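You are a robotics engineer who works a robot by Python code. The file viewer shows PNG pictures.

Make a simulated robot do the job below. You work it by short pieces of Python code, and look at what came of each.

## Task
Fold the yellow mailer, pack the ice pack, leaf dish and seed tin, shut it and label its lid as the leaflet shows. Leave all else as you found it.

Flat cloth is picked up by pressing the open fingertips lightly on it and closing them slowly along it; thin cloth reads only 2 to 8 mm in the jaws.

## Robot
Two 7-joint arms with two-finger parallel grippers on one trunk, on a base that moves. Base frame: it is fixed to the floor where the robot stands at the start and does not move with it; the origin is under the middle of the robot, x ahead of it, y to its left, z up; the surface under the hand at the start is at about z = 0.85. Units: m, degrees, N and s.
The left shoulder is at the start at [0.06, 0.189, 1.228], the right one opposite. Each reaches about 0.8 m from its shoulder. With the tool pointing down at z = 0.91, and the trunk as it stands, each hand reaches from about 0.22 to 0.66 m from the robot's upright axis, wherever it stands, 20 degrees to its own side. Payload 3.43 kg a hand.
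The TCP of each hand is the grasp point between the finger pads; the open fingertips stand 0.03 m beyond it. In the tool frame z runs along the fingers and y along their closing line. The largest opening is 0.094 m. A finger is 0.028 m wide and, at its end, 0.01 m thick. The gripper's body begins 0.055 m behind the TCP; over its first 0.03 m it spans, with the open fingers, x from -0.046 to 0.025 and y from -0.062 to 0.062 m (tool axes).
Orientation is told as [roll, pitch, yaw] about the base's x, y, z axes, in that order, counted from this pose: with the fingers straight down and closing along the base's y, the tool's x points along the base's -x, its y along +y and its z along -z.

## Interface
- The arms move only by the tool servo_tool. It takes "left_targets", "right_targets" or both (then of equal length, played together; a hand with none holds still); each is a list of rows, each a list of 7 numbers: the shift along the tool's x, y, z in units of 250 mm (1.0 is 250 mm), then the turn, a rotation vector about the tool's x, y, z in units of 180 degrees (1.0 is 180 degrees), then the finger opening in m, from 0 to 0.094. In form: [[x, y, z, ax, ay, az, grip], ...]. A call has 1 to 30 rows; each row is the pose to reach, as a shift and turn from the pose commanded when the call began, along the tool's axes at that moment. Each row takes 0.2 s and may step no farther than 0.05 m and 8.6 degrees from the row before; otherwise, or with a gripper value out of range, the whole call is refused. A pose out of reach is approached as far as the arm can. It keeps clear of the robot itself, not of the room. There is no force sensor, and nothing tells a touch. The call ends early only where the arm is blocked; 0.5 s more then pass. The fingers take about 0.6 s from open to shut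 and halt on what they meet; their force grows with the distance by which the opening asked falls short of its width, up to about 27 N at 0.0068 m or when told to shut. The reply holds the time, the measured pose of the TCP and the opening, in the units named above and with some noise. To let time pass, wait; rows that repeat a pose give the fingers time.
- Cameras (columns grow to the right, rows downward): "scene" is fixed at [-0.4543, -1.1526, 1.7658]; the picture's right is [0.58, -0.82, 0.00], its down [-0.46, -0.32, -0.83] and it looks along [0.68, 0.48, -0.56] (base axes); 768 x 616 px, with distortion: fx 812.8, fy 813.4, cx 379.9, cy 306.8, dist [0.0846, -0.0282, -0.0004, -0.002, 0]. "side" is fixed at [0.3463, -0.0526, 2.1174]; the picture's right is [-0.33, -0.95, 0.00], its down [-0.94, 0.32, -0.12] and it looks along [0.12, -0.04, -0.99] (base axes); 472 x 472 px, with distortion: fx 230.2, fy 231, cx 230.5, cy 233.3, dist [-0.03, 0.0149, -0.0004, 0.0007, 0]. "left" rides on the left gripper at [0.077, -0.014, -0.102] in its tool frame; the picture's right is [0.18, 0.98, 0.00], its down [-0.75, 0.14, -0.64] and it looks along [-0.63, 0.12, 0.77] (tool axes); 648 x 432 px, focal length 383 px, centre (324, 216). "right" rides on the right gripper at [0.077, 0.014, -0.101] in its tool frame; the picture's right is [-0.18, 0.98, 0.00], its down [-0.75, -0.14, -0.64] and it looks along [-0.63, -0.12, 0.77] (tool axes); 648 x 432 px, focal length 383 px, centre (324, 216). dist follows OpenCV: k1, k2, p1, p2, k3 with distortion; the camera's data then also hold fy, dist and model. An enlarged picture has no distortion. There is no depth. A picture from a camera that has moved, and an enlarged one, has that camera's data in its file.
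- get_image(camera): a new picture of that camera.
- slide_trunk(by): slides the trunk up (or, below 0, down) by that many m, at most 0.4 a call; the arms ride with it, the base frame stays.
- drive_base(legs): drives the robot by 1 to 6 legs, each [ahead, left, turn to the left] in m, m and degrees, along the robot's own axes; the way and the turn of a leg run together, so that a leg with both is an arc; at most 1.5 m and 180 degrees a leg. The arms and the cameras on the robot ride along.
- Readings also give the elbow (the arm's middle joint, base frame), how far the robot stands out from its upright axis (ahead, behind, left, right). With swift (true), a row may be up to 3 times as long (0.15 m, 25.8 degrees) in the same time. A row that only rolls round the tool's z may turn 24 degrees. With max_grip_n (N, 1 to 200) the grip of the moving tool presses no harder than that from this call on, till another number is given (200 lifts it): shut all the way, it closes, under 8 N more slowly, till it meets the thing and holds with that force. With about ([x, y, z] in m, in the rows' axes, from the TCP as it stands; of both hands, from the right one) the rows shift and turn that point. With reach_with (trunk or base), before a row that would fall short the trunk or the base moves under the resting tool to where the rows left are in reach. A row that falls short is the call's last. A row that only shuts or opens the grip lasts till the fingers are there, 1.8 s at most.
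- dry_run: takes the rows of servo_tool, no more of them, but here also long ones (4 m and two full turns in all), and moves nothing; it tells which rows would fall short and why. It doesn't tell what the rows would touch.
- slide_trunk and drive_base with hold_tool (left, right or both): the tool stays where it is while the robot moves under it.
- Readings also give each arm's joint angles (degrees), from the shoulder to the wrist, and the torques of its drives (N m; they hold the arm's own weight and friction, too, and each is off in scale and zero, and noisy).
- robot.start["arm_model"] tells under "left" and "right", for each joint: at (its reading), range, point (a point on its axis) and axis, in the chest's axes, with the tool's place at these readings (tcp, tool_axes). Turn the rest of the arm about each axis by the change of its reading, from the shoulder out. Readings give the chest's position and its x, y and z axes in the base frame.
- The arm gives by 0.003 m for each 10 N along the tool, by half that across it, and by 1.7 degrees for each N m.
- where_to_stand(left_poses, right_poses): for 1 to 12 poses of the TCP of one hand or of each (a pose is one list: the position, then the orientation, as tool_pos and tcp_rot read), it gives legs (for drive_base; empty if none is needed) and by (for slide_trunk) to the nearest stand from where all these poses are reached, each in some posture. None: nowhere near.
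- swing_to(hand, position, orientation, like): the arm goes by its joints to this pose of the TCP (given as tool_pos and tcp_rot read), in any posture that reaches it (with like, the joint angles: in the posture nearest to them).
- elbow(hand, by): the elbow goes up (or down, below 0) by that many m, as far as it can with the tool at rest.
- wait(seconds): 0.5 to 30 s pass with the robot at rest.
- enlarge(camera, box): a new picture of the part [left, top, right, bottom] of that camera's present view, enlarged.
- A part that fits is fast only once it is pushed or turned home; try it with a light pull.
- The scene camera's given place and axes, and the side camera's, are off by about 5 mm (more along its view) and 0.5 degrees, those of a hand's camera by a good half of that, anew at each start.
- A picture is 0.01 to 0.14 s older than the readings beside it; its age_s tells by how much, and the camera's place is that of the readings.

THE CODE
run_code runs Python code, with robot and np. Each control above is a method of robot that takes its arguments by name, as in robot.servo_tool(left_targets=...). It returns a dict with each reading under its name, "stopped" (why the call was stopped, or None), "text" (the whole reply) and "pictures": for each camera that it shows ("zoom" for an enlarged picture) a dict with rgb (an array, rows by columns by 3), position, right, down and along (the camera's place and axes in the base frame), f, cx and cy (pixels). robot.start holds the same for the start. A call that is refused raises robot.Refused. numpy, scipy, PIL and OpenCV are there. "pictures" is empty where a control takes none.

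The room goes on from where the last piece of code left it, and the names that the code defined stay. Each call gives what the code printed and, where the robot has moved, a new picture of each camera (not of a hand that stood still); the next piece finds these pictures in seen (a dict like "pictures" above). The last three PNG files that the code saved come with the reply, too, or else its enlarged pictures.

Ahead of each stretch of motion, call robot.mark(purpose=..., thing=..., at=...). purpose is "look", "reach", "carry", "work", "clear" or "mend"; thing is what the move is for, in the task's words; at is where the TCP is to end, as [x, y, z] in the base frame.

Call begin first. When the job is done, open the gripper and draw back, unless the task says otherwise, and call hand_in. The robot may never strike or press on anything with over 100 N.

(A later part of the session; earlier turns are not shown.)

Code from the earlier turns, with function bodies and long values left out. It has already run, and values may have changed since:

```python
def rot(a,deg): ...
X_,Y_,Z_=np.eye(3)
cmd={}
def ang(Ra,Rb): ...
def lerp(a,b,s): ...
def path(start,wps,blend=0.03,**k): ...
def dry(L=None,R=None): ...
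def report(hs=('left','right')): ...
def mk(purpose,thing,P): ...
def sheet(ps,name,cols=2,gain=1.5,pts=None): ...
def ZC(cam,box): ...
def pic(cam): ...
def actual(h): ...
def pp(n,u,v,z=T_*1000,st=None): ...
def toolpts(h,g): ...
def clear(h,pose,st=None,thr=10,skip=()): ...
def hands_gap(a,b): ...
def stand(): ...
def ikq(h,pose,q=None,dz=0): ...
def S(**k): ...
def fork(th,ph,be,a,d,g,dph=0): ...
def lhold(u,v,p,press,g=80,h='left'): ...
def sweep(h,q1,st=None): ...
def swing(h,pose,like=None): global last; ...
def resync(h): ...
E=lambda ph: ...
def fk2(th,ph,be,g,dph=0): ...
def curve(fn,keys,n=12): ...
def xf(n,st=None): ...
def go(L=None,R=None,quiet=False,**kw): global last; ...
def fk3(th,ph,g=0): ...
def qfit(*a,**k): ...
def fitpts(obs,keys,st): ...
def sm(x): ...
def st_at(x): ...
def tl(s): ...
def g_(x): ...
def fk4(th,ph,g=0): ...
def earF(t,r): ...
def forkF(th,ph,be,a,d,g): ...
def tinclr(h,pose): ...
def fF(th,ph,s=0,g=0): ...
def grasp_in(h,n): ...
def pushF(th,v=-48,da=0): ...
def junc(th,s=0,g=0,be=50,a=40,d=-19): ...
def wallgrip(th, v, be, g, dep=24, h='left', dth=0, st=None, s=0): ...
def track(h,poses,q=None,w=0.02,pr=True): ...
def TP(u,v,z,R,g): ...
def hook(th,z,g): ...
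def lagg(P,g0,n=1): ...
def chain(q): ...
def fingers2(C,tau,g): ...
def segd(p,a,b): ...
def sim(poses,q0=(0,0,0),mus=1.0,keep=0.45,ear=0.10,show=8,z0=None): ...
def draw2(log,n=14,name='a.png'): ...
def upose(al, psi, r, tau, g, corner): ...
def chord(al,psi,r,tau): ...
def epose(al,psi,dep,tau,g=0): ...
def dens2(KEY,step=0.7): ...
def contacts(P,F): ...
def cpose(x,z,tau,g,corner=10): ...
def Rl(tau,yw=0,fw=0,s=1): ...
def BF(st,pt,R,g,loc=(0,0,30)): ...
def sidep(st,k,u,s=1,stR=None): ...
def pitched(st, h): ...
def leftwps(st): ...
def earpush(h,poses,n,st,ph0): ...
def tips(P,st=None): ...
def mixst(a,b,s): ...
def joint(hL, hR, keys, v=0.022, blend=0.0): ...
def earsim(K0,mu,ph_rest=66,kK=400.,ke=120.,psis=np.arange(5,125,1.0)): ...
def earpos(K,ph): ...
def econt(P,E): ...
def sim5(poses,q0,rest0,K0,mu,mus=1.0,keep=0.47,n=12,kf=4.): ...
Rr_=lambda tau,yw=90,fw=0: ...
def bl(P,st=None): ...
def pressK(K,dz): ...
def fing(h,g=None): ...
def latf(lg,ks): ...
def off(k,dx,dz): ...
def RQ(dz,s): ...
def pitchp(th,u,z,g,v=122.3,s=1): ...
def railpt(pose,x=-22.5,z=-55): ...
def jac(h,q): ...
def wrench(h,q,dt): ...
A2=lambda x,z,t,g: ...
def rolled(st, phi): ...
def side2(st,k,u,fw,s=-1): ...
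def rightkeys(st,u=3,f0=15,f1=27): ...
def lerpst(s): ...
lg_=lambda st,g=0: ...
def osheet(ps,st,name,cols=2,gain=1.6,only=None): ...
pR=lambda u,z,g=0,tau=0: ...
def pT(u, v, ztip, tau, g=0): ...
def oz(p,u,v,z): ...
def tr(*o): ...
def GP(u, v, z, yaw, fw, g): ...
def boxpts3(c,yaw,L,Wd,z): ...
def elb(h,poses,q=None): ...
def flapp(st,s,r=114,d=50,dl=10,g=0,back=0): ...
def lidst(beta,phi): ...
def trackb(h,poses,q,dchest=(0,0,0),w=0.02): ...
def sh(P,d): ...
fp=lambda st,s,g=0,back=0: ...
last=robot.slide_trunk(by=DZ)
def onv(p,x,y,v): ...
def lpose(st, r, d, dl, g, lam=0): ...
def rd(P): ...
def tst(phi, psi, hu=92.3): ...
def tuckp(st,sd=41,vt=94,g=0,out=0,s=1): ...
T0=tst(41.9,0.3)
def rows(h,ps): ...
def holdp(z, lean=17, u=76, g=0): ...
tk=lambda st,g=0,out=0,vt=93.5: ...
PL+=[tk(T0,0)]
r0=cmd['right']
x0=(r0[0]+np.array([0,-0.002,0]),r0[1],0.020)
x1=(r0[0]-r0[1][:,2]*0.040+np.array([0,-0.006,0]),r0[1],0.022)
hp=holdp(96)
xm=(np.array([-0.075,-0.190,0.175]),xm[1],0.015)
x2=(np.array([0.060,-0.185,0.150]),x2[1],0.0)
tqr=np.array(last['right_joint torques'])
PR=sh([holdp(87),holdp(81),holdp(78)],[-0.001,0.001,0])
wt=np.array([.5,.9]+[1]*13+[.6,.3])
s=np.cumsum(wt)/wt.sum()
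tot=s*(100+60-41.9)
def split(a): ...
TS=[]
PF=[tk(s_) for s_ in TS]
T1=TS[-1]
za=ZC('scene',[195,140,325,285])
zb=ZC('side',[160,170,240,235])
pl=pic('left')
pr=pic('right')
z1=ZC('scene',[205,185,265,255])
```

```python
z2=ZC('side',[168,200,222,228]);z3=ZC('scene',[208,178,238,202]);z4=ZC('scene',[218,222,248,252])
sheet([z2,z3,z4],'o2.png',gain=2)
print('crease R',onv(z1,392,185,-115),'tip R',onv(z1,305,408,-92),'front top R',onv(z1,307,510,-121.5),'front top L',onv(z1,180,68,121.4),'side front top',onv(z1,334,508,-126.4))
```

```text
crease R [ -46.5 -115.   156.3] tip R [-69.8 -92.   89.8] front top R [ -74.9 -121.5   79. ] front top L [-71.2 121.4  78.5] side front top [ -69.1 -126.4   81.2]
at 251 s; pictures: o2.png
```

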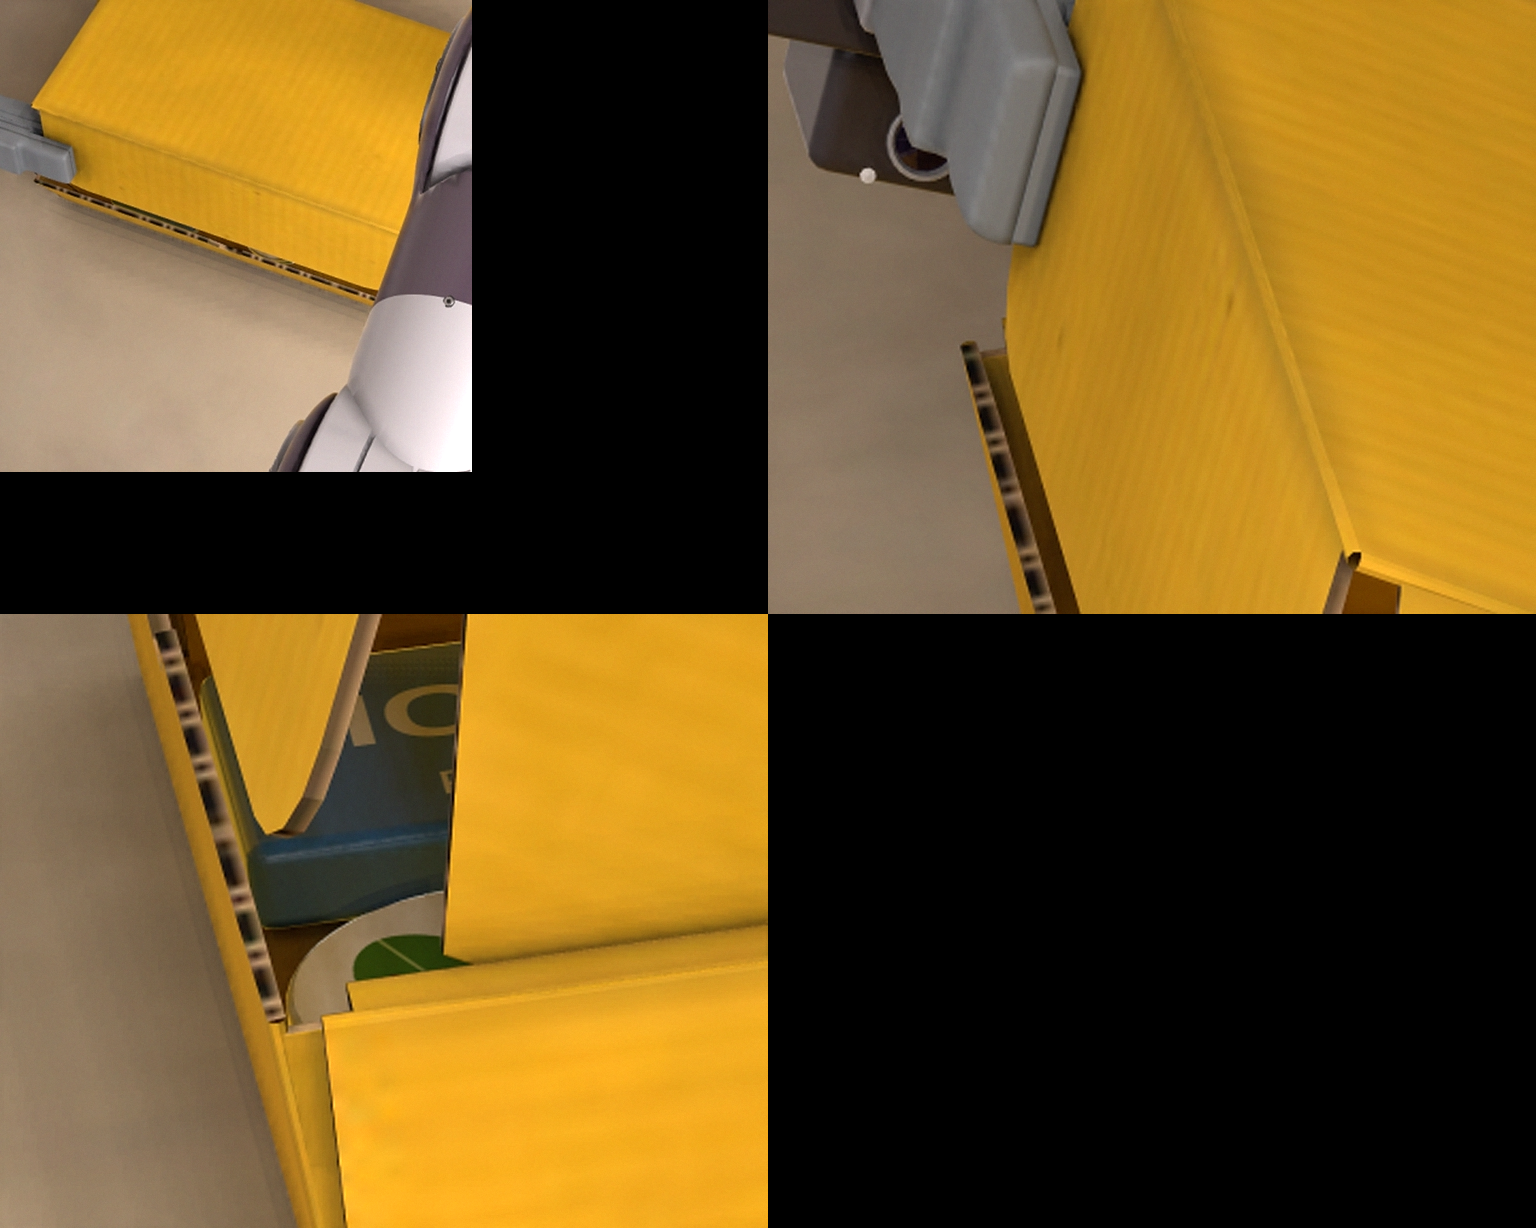

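```python
TS=[tst(p,100.5,95.8) for p in (62,64.5,66.3,67)]
PF=[tk(s_) for s_ in TS]
mk('work','mailer lid: tuck',PF[-1][0])
go(PF);report(['right'])
T1=TS[-1]
z1=ZC('scene',[205,185,265,255]);z2=ZC('side',[168,200,222,228]);z3=ZC('scene',[208,178,238,202]);z4=ZC('scene',[218,225,248,255])
sheet([z1,z2,z3,z4],'o2.png',gain=2)
```

```text
t 252.3 chest [-435.6    0.6  508.6]
left cmd [-58.6 123.   99.8] err [ 1.8  2.1 -0.2] rot [-0.2  0.2 -0.3] gap 0.0023 q [23.6, 96.6, 47.0, 16.4, -112.6, -98.1, -148.9] tq [-0.98, -14.01, -5.48, -2.76, 0.89, -0.49, -0.42]
right cmd [  75.  -141.   102.6] err [4.  0.5 3.8] rot [ 0.3 -0.1 -0.2] gap 0.0 q [1.9, 82.8, -8.8, 83.9, -140.7, -28.1, 52.7] tq [-0.33, -11.89, -5.46, -0.45, -0.23, 0.1, 0.03]
at 252 s; pictures: scene, left, side, o2.png
```

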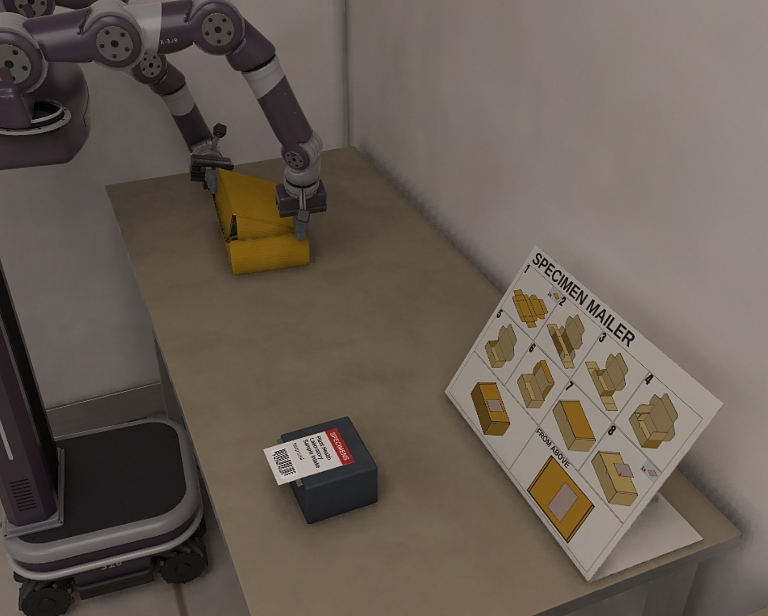

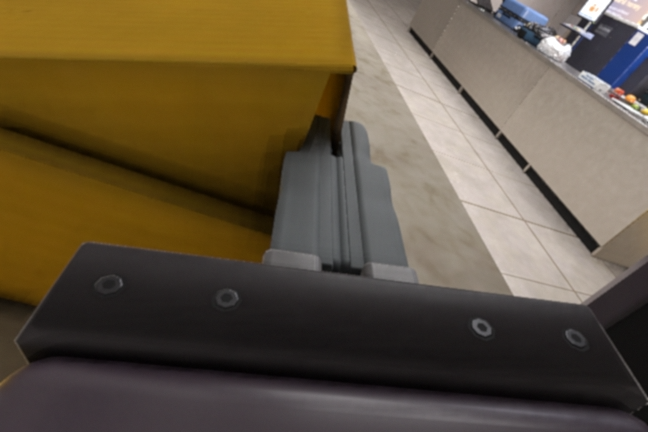

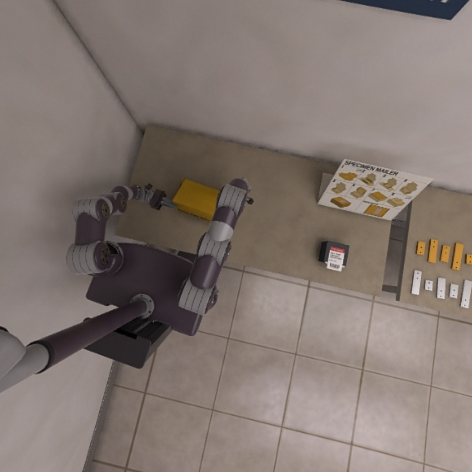

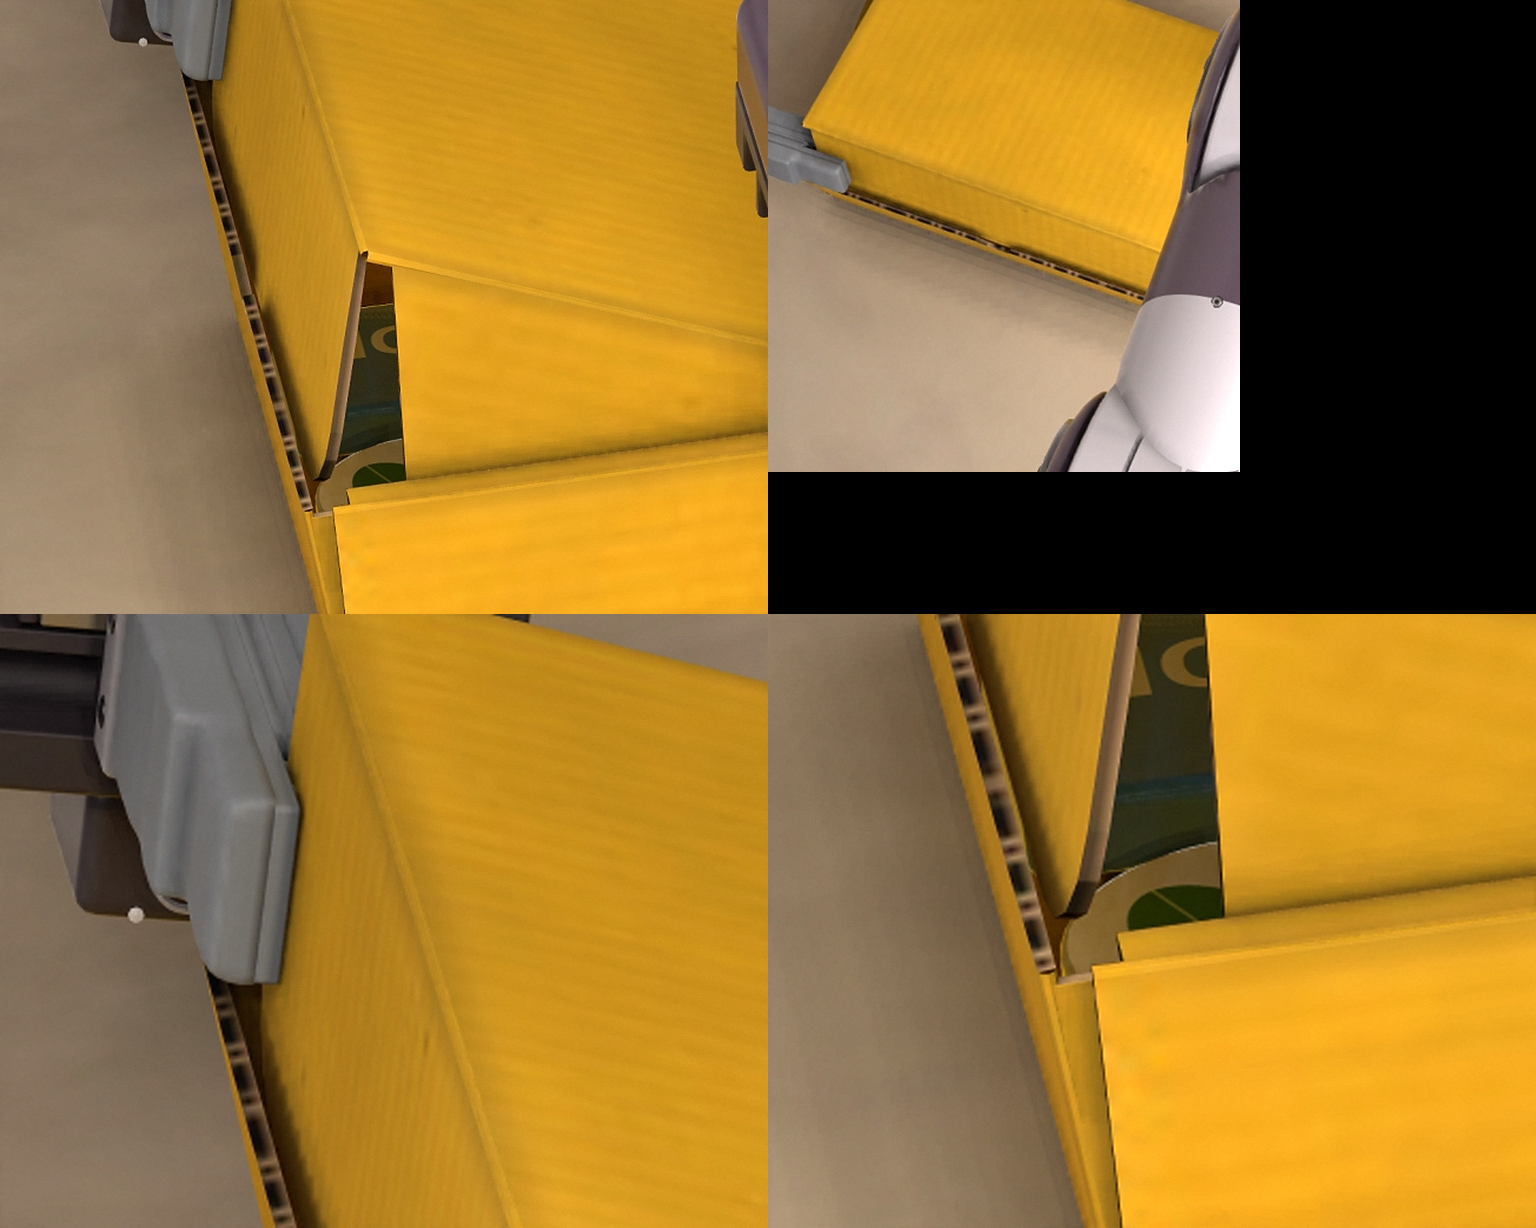

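```python
def pressp(phi,r=125,v=-45,dep=0,hu=94,lean=17,R=None):
    R=Rl(lean,90,0,-1) if R is None else R
    a=np.radians(phi);er=np.array([-np.sin(a),0,np.cos(a)]);n=np.array([np.cos(a),0,np.sin(a)])
    c=np.array([hu,v,78.5])+er*r+n*(1.25-dep)
    nl=R.T@n;sup=np.array([-np.sign(nl[0])*11,-np.sign(nl[1])*7,27])-3*nl
    return ((c-R@sup)/1000,R,0.0)
print('crease R',onv(z1,364,255,-115))
h0=cmd['right'];g0=pressp(67.6,dep=1.0);g0=sh([g0],[-0.003,0,0])[0]
PR=path('right',[(h0[0]+[0,-0.003,0.035],h0[1],0),(g0[0]+[0.035,-0.035,0.022],g0[1],0),(g0[0]+[0.004,0,0.012],g0[1],0),g0],blend=0.02,v=0.035)
T2=tst(67.5,100,94)
for p in PR:
    c=clear('right',p,T2,thr=6)
    if c: print(tips([p]),c)
print(len(PR),min(hands_gap(cmd['left'],p) for p in PR));track('right',PR[-1:]+[pressp(91)])
assert dry(R=PR+[pressp(80),pressp(91)])
mk('reach','mailer lid',g0[0])
go(R=PR)
z1=ZC('scene',[205,170,285,255])
sheet([z1],'o2.png',cols=1,gain=2)
```

```text
crease R [ -54.6 -115.   139.5]
[(-26, -34, 129, 0)] ['f+/lid 0', 'f-/lid 0']
7 117.00326265123934
[ -13   58   12  101 -106  -17   30] 0.0
[-14  58  27  91 -89 -17  14] 0.0
dry 9 rows: every row is in reach
t 254.0 chest [-433.6    0.6  509.8]
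right cmd [-16.3 -42.4 158.2] err [ 5.3 -1.5  0.1] rot [-0.  -0.1 -0.3] gap 0.0 q [-13.2, 62.2, 2.8, 106.8, -102.7, -16.9, 27.5] tq [-0.91, -11.66, -4.93, 0.88, -0.29, -0.56, 0.04]
at 254 s; pictures: scene, right, side, o2.png
```

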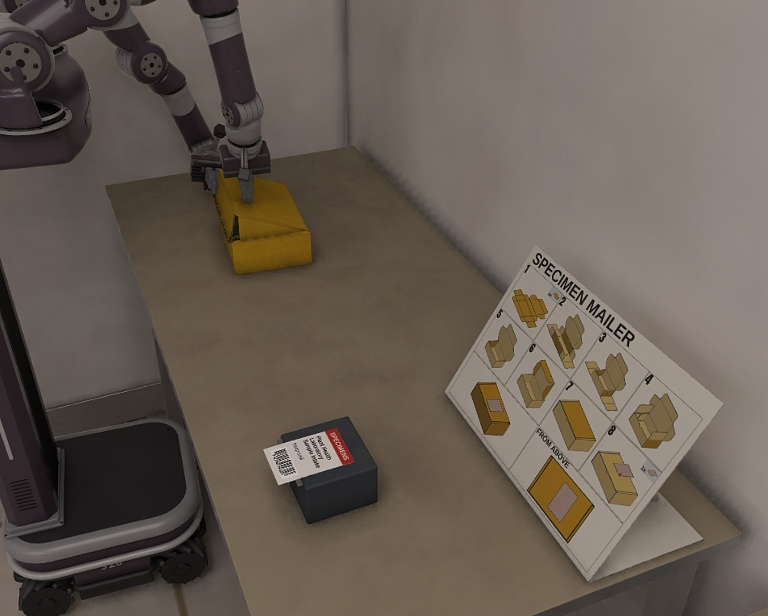

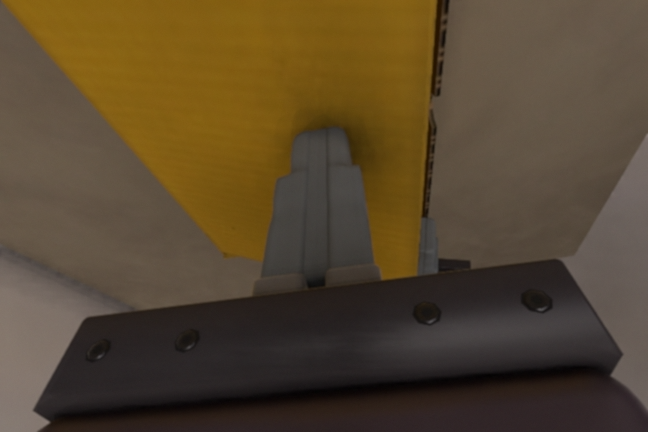

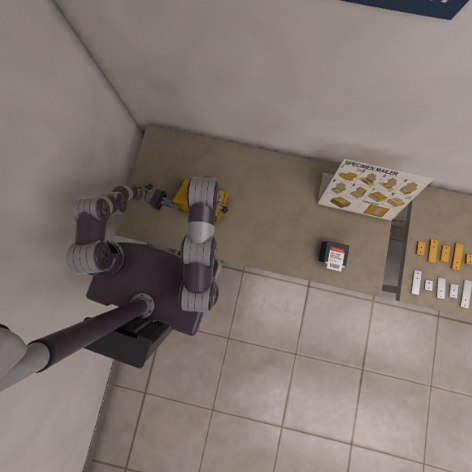

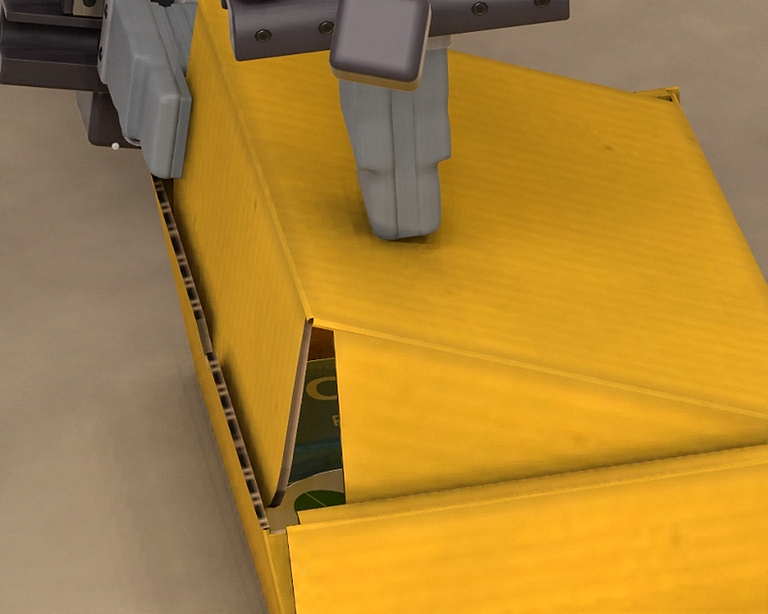

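```python
up=np.array([0,0,0.0015])
a=tk(T1,8.5,2.5);b=tk(T1,9,4,vt=112);c=tk(T1,12,6,vt=145);d=tk(T1,12,6,vt=165)
PL=[(a[0]+up,a[1],a[2]),(b[0]+up*1.5,b[1],b[2]),(c[0]+up*6,c[1],c[2]),(d[0]+up*10,d[1],d[2])]
mk('clear','mailer lid: tuck',PL[-1][0])
go(PL);report(['right'])
z1=ZC('scene',[205,170,325,285]);pl=pic('left');pr=pic('right')
sheet([z1,pl],'o2.png',gain=2)
```

```text
t 255.2 chest [-435.1    0.2  509. ]
left cmd [-64.6 194.5 116.1] err [ 3.4 -0.9 -0. ] rot [-0.1  0.4 -0.1] gap 0.0134 q [33.6, 95.9, 43.8, 16.0, -121.4, -103.4, -146.7] tq [-0.12, -14.39, -5.72, -3.16, 0.48, -1.25, -0.27]
right cmd [-16.3 -42.4 158.2] err [ 4.1  0.7 -0.7] rot [ 0.3  0.2 -0.2] gap 0.0 q [-13.2, 62.6, 3.0, 106.5, -102.5, -17.1, 27.3] tq [0.97, -13.89, -7.11, -0.85, -0.33, 0.02, 0.05]
at 255 s; pictures: scene, left, side, o2.png
```

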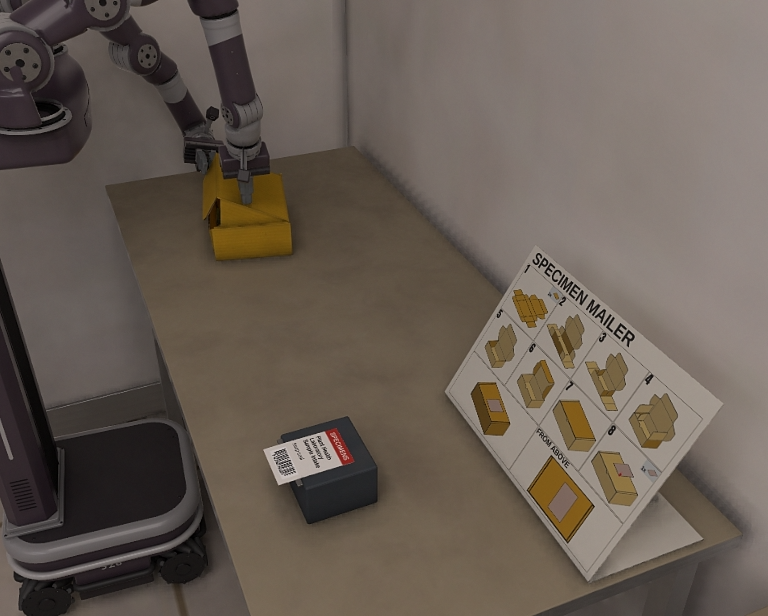

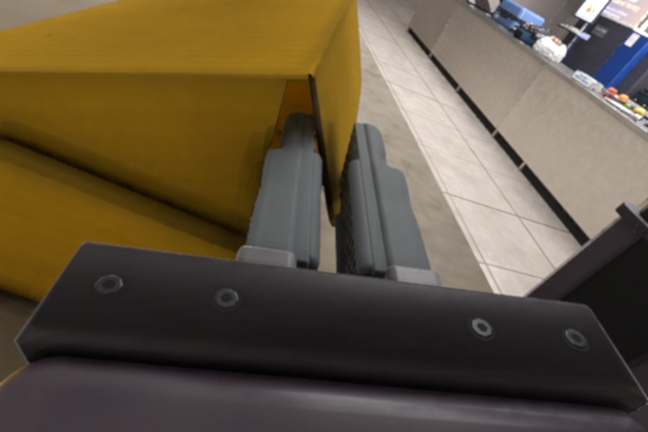

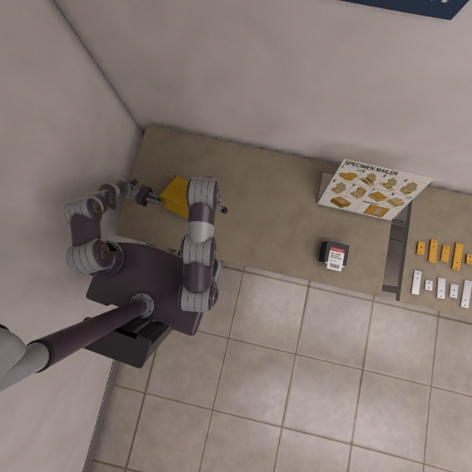

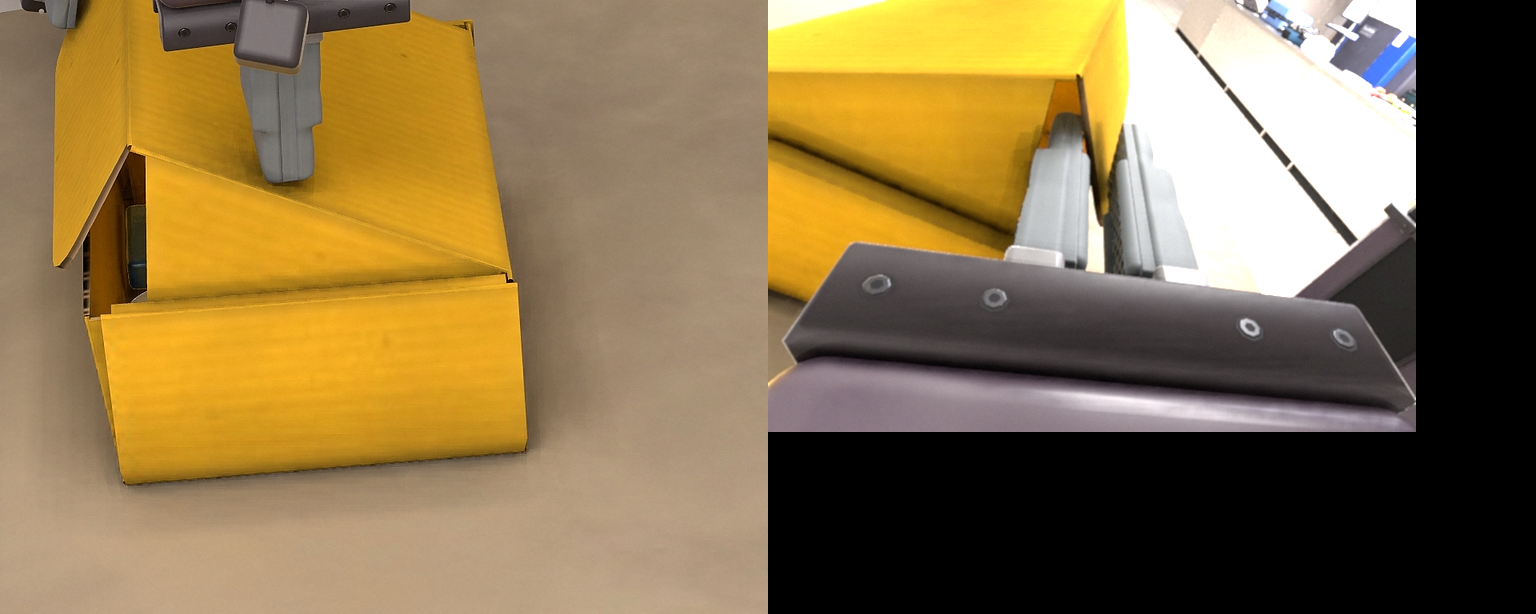

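```python
a1=ZC('scene',[196,185,246,235]);a2=ZC('side',[152,172,202,222]);a3=ZC('scene',[262,205,312,265]);a4=ZC('scene',[196,148,246,188]);a5=ZC('left',[240,50,420,240]);a6=ZC('scene',[200,225,250,265])
sheet([a1,a2,a3,a4,a5,a6],'o2.png',gain=1.9)
```

```text
at 255 s; pictures: o2.png
```

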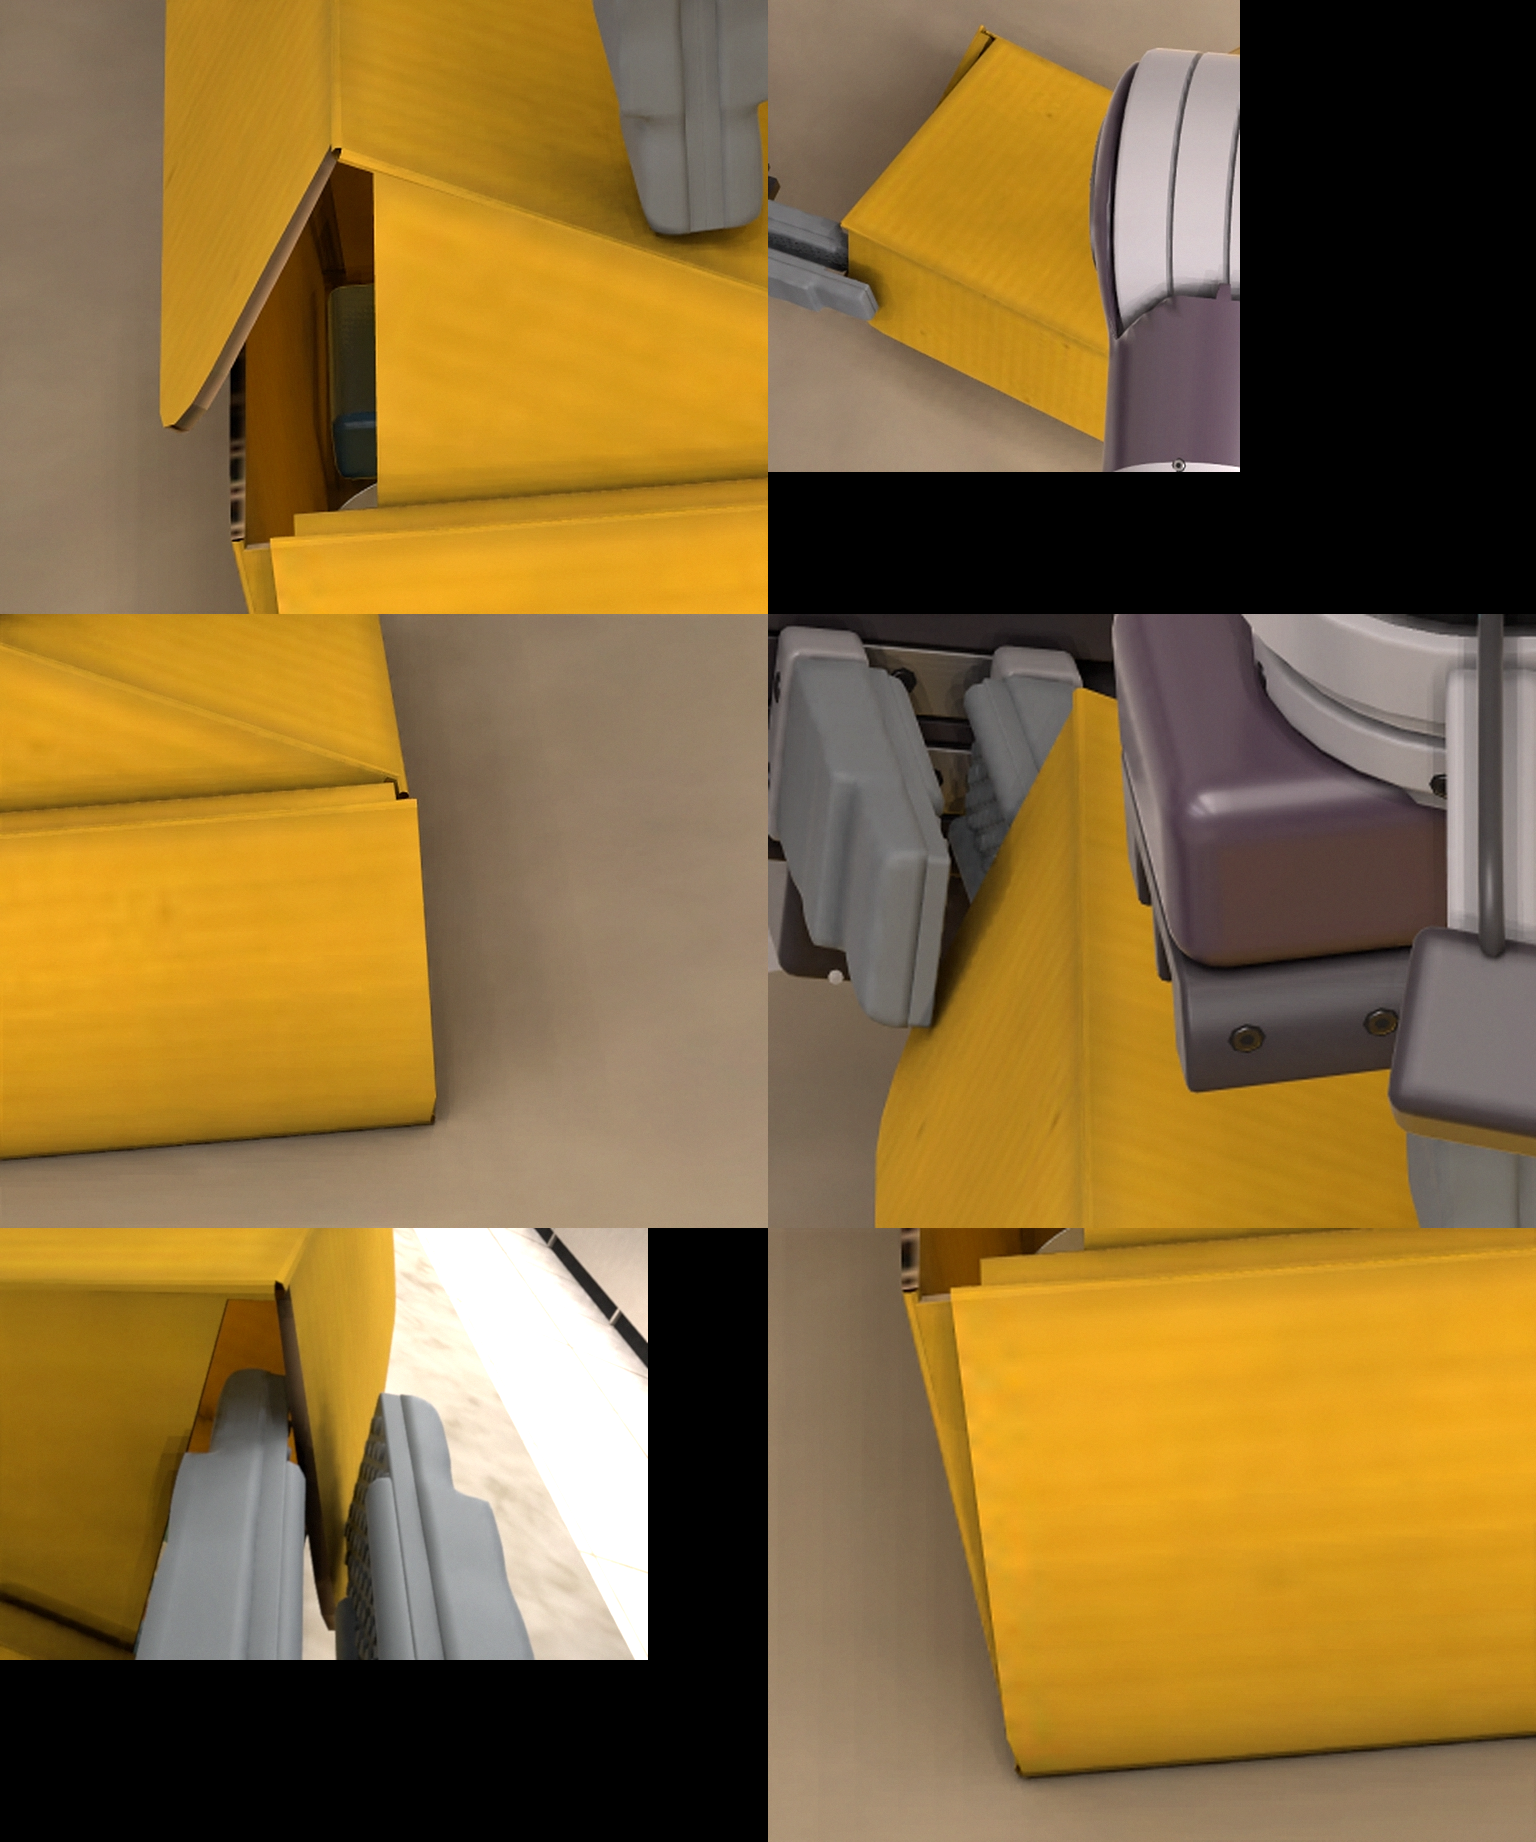

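```python
obs=[(a1,(337,153),'lid',(316.8,-114.5,1.25)),(a1,(172,428),'tuck',(386,-92,1.25)),(a1,(238,542),'F',(-158.2,-122,1.25)),(a1,(271,538),'oR',(-82.2,-202.8,0)),
(a3,(404,182),'K',(158.2,-122,1.25)),(a3,(416,186),'oR',(82.2,-202.8,0)),(a3,(433,506),'floor',(82.2,-124,0.7)),(a6,(252,543),'floor',(-82.2,-124,0.7)),
(a2,(76,222),'lid',(316.8,114.5,1.25)),(a2,(214,27),'oL',(82.2,202.8,0)),(a4,(310,80),'lid',(316.8,114.5,1.25))]
T3=fitpts(obs,['u','v','yaw','K','lid','tuck','F'],dict(T1,u=0,v=65,yaw=-10,lid=62,tuck=80))
T3p=fitpts(obs,['u','v','yaw','K','lid','tuck','F','z','pitch','roll'],T3)
print('phi',T3['lid']+T3['K']-90)
za=ZC('scene',[180,130,310,275]);zb=ZC('side',[140,160,240,235]);pl=pic('left');pr=pic('right')
osheet([za,zb,pl,pr],T3,'o.png',only=['dL','dR','tuck','lid','K','oL','oR','F'])
print('left tip in tuck frame',np.round(xf('tuck',T3)[0].T@(actual('left')+cmd['left'][1][:,2]*0.03-xf('tuck',T3)[1])*1000,1))
print('right',clear('right',(actual('right'),)+cmd['right'][1:],T3,thr=15))
print('tip',np.round(bl(pp('tuck',386.7,0,0,T3),T3),1),'front',np.round(bl(pp('F',-158.2,0,2.5,T3),T3),1))
```

```text
{'u': 3.7, 'v': 60.0, 'yaw': -7.7, 'K': 90.5, 'lid': 64.4, 'tuck': 84.8, 'F': 84.2} rms 2.7
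{'u': 3.7, 'v': 60.4, 'yaw': -7.7, 'K': 90.4, 'lid': 64.5, 'tuck': 84.6, 'F': 84.1, 'z': -0.5, 'pitch': 0.0, 'roll': 0.1} rms 2.7
phi 64.87656481517939
left tip in tuck frame [349.3  93.6   0.8]
right ['f+/lid 1', 'f+/dR 5', 'f-/lid 5', 'f-/dR 9']
tip [-100.     0.    85.8] front [-87.    0.   78.9]
at 255 s; pictures: o.png
```

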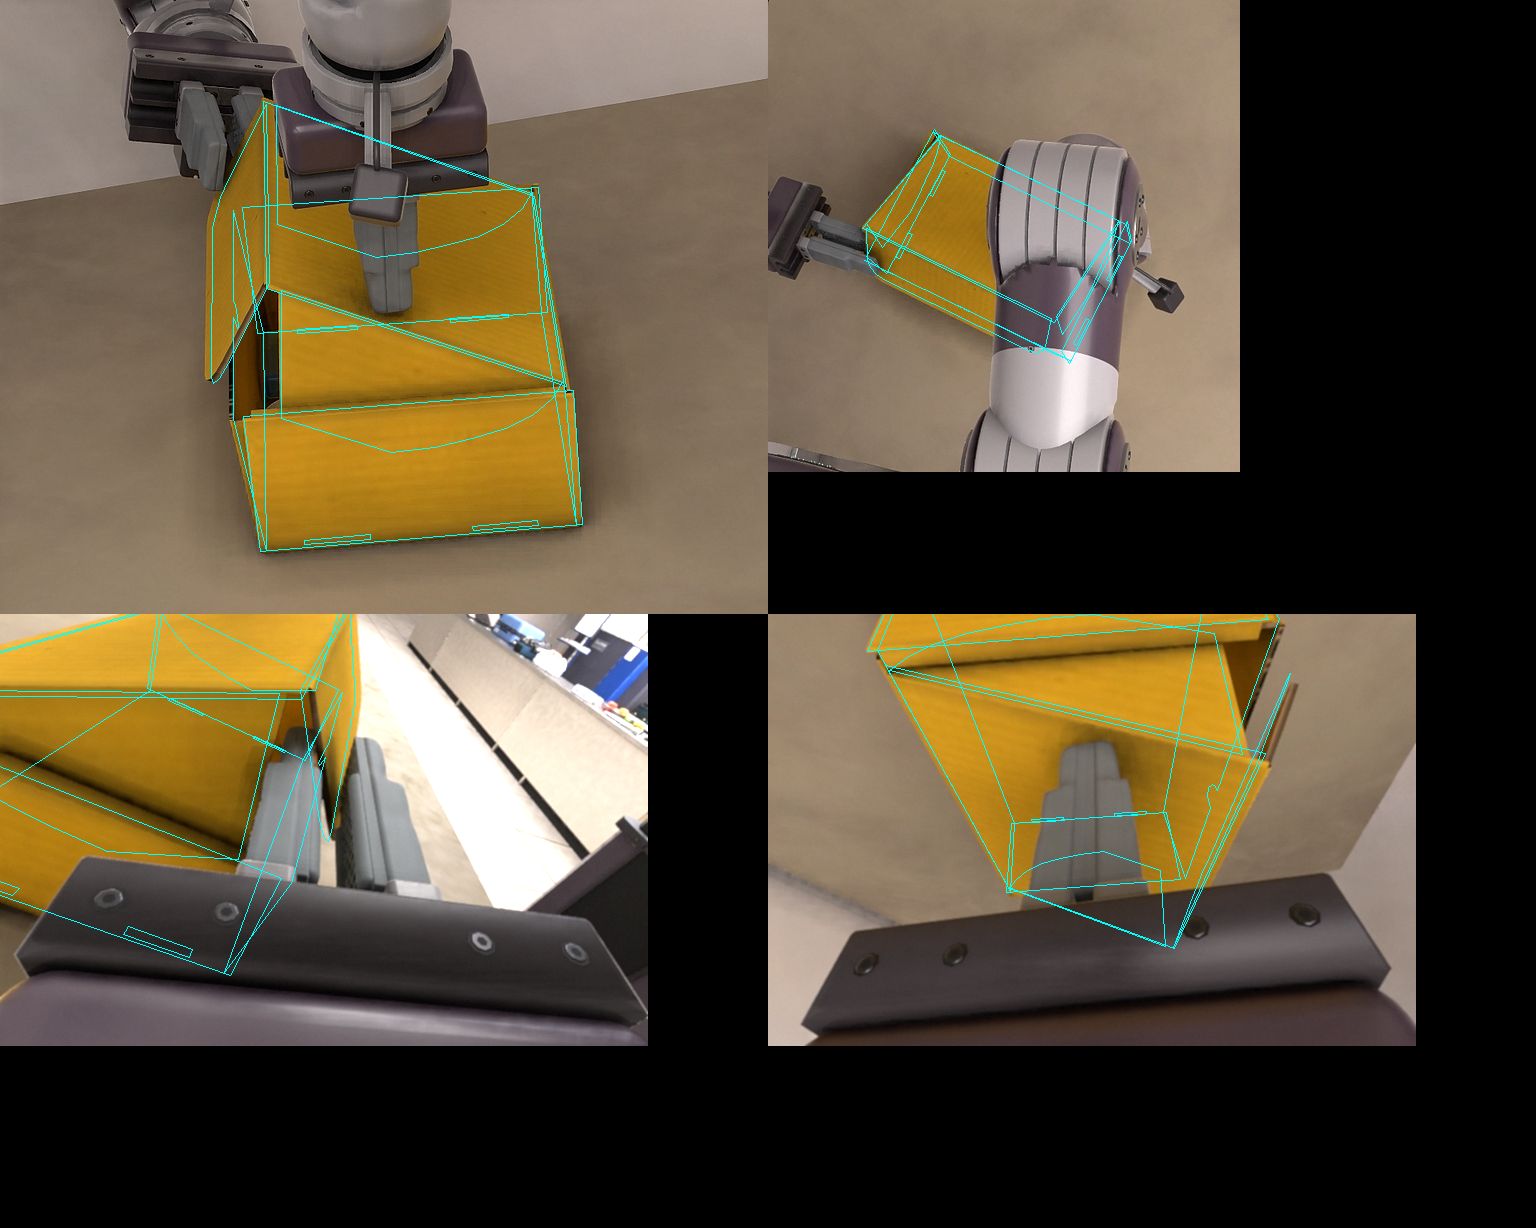

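```python
def ts(phi,psi,base=None,**k):
    b=dict(T3 if base is None else base);b.update(k);b.update(lid=phi+90-b['K'],tuck=psi);return b
def rolltip(p,a):
    tipc=p[0]+p[1][:,2]*0.03;R=p[1]@rot(Z_,a);return (tipc-R[:,2]*0.03,R,p[2])
print('present angle to tuck',ang(cmd['left'][1],tuckp(T3)[1]),[round(ang(cmd['left'][1],tuckp(ts(64.9,x))[1]),1) for x in (95,100,105)])
UW=[lerp(cmd['left'],tuckp(ts(64.9,76),35,94,18),0.45),lerp(cmd['left'],tuckp(ts(64.9,76),35,94,18),0.9)]
UW=path('left',[tuckp(ts(64.9,78),35,94,19,out=-0.5),tuckp(ts(64.9,62),37,94,21),tuckp(ts(64.9,47),38,94,24),tuckp(ts(64.9,46),38,135,24)],blend=0.004,w=8.3)
pushp=lambda st,vt=50,s=36,o=16.25:tuckp(st,s,vt,0,out=o)
PP=[pushp(ts(62,46),135,o=28),pushp(ts(62,46),o=26)]+[pushp(ts(62,x)) for x in (50,65,80,95,104)]+[pushp(ts(72,100))]
track('left',UW[::3]+PP);dry(UW+PP)
def stopp(st,v=75,z=45,lean=30,gap=0): 
    R=Rl(lean,90,0,-1);return BF(st,(83.3+15+gap,v,z),R,0)
for lean in (22,32):
  for dz in (0,-80):
    P=path('right',[(cmd['right'][0]+[0,0,0.03],cmd['right'][1],0),stopp(T3,z=130,lean=lean,gap=15),stopp(T3,lean=lean)],blend=0.03)
    o=trackb('right',P,None,(0,0,dz));print(lean,dz,np.round(o[-1][0]),round(o[-1][1],1),clear('right',P[-1],ts(62,46),thr=10))
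    dry(R=sh(P,[0,0,-dz/1000]))
```

```text
present angle to tuck 19.47429703969158 [np.float64(10.9), np.float64(8.2), np.float64(8.2)]
[  33   97   42   16 -122 -104 -142] 0.0
[  31  101   34   19 -126 -106 -118] 0.0
[  32   95   36   27 -128 -104  -98] 0.0
[  37   87   37   31 -132 -107  -90] 0.0
[  28   78   49   40 -125  -98  -97] 0.0
[  27   81   47   37 -124  -98 -100] 0.0
[  27   84   47   33 -124  -99 -114] 0.0
[  27   88   46   28 -123 -100 -127] 0.0
[  26   91   45   23 -123 -101 -140] 0.0
[  26   94   44   20 -122 -102 -147] 0.0
[  27  104   37   16 -122 -103 -152] 0.0
dry 17 rows: every row is in reach
22 0 [ -25.  105.  -14.   45. -148.  -36.   98.] 0.0 ['f+/K 2', 'f+/lid 3']
dry 9 rows: every row is in reach
22 -80 [ -25.   88.  -12.   63. -145.  -34.   95.] 0.0 ['f+/K 2', 'f+/lid 3']
dry 9 rows: every row is in reach
32 0 [ -21.  103.  -12.   51. -124.  -34.   73.] 0.0 ['body/lid 6', 'cam/lid 6', 'f+/K 2', 'f+/lid 3']
dry 9 rows: every row is in reach
32 -80 [ -21.   86.  -10.   68. -121.  -33.   70.] 0.0 ['body/lid 6', 'cam/lid 6', 'f+/K 2', 'f+/lid 3']
dry 9 rows: every row is in reach
at 255 s; pictures: scene, side
```

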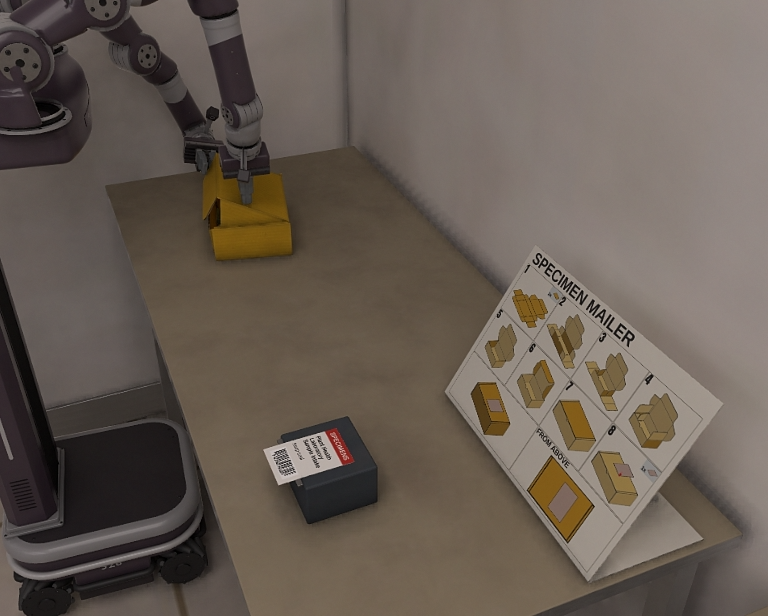

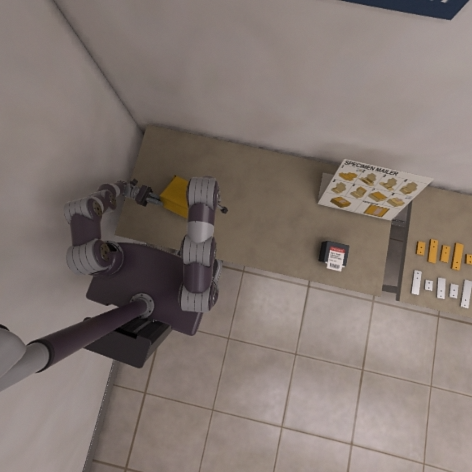

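```python
UW=path('left',[tuckp(ts(64.9,80),34,94,19,out=0),tuckp(ts(64.9,64),37,95,22),tuckp(ts(64.9,50),38,96,26)],blend=0.004,w=8.0)
mk('mend','mailer lid: tuck',UW[-1][0])
go(UW);report(['right'])
T4=ts(64.9,50)
za=ZC('scene',[170,130,310,275]);zb=ZC('side',[140,160,240,235]);pl=pic('left');pr=pic('right')
osheet([za,zb,pl,pr],T4,'o.png',only=['dL','dR','tuck','lid','oL','oR','F'])
```

```text
t 257.4 chest [-434.8    0.1  509. ]
left cmd [-76.9 198.1 129.1] err [2.5 2.3 0.9] rot [-0.2  0.2 -0.1] gap 0.0256 q [32.9, 94.7, 35.5, 27.6, -128.7, -104.4, -97.7] tq [-0.13, -15.65, -5.7, -2.61, 0.33, -1.03, -0.25]
right cmd [-16.3 -42.4 158.2] err [ 4.2  0.4 -1. ] rot [ 0.2  0.2 -0.2] gap 0.0 q [-13.2, 62.6, 3.0, 106.5, -102.5, -17.1, 27.3] tq [0.1, -14.55, -7.69, -1.28, -0.13, -0.25, 0.02]
at 257 s; pictures: scene, left, side, o.png
```

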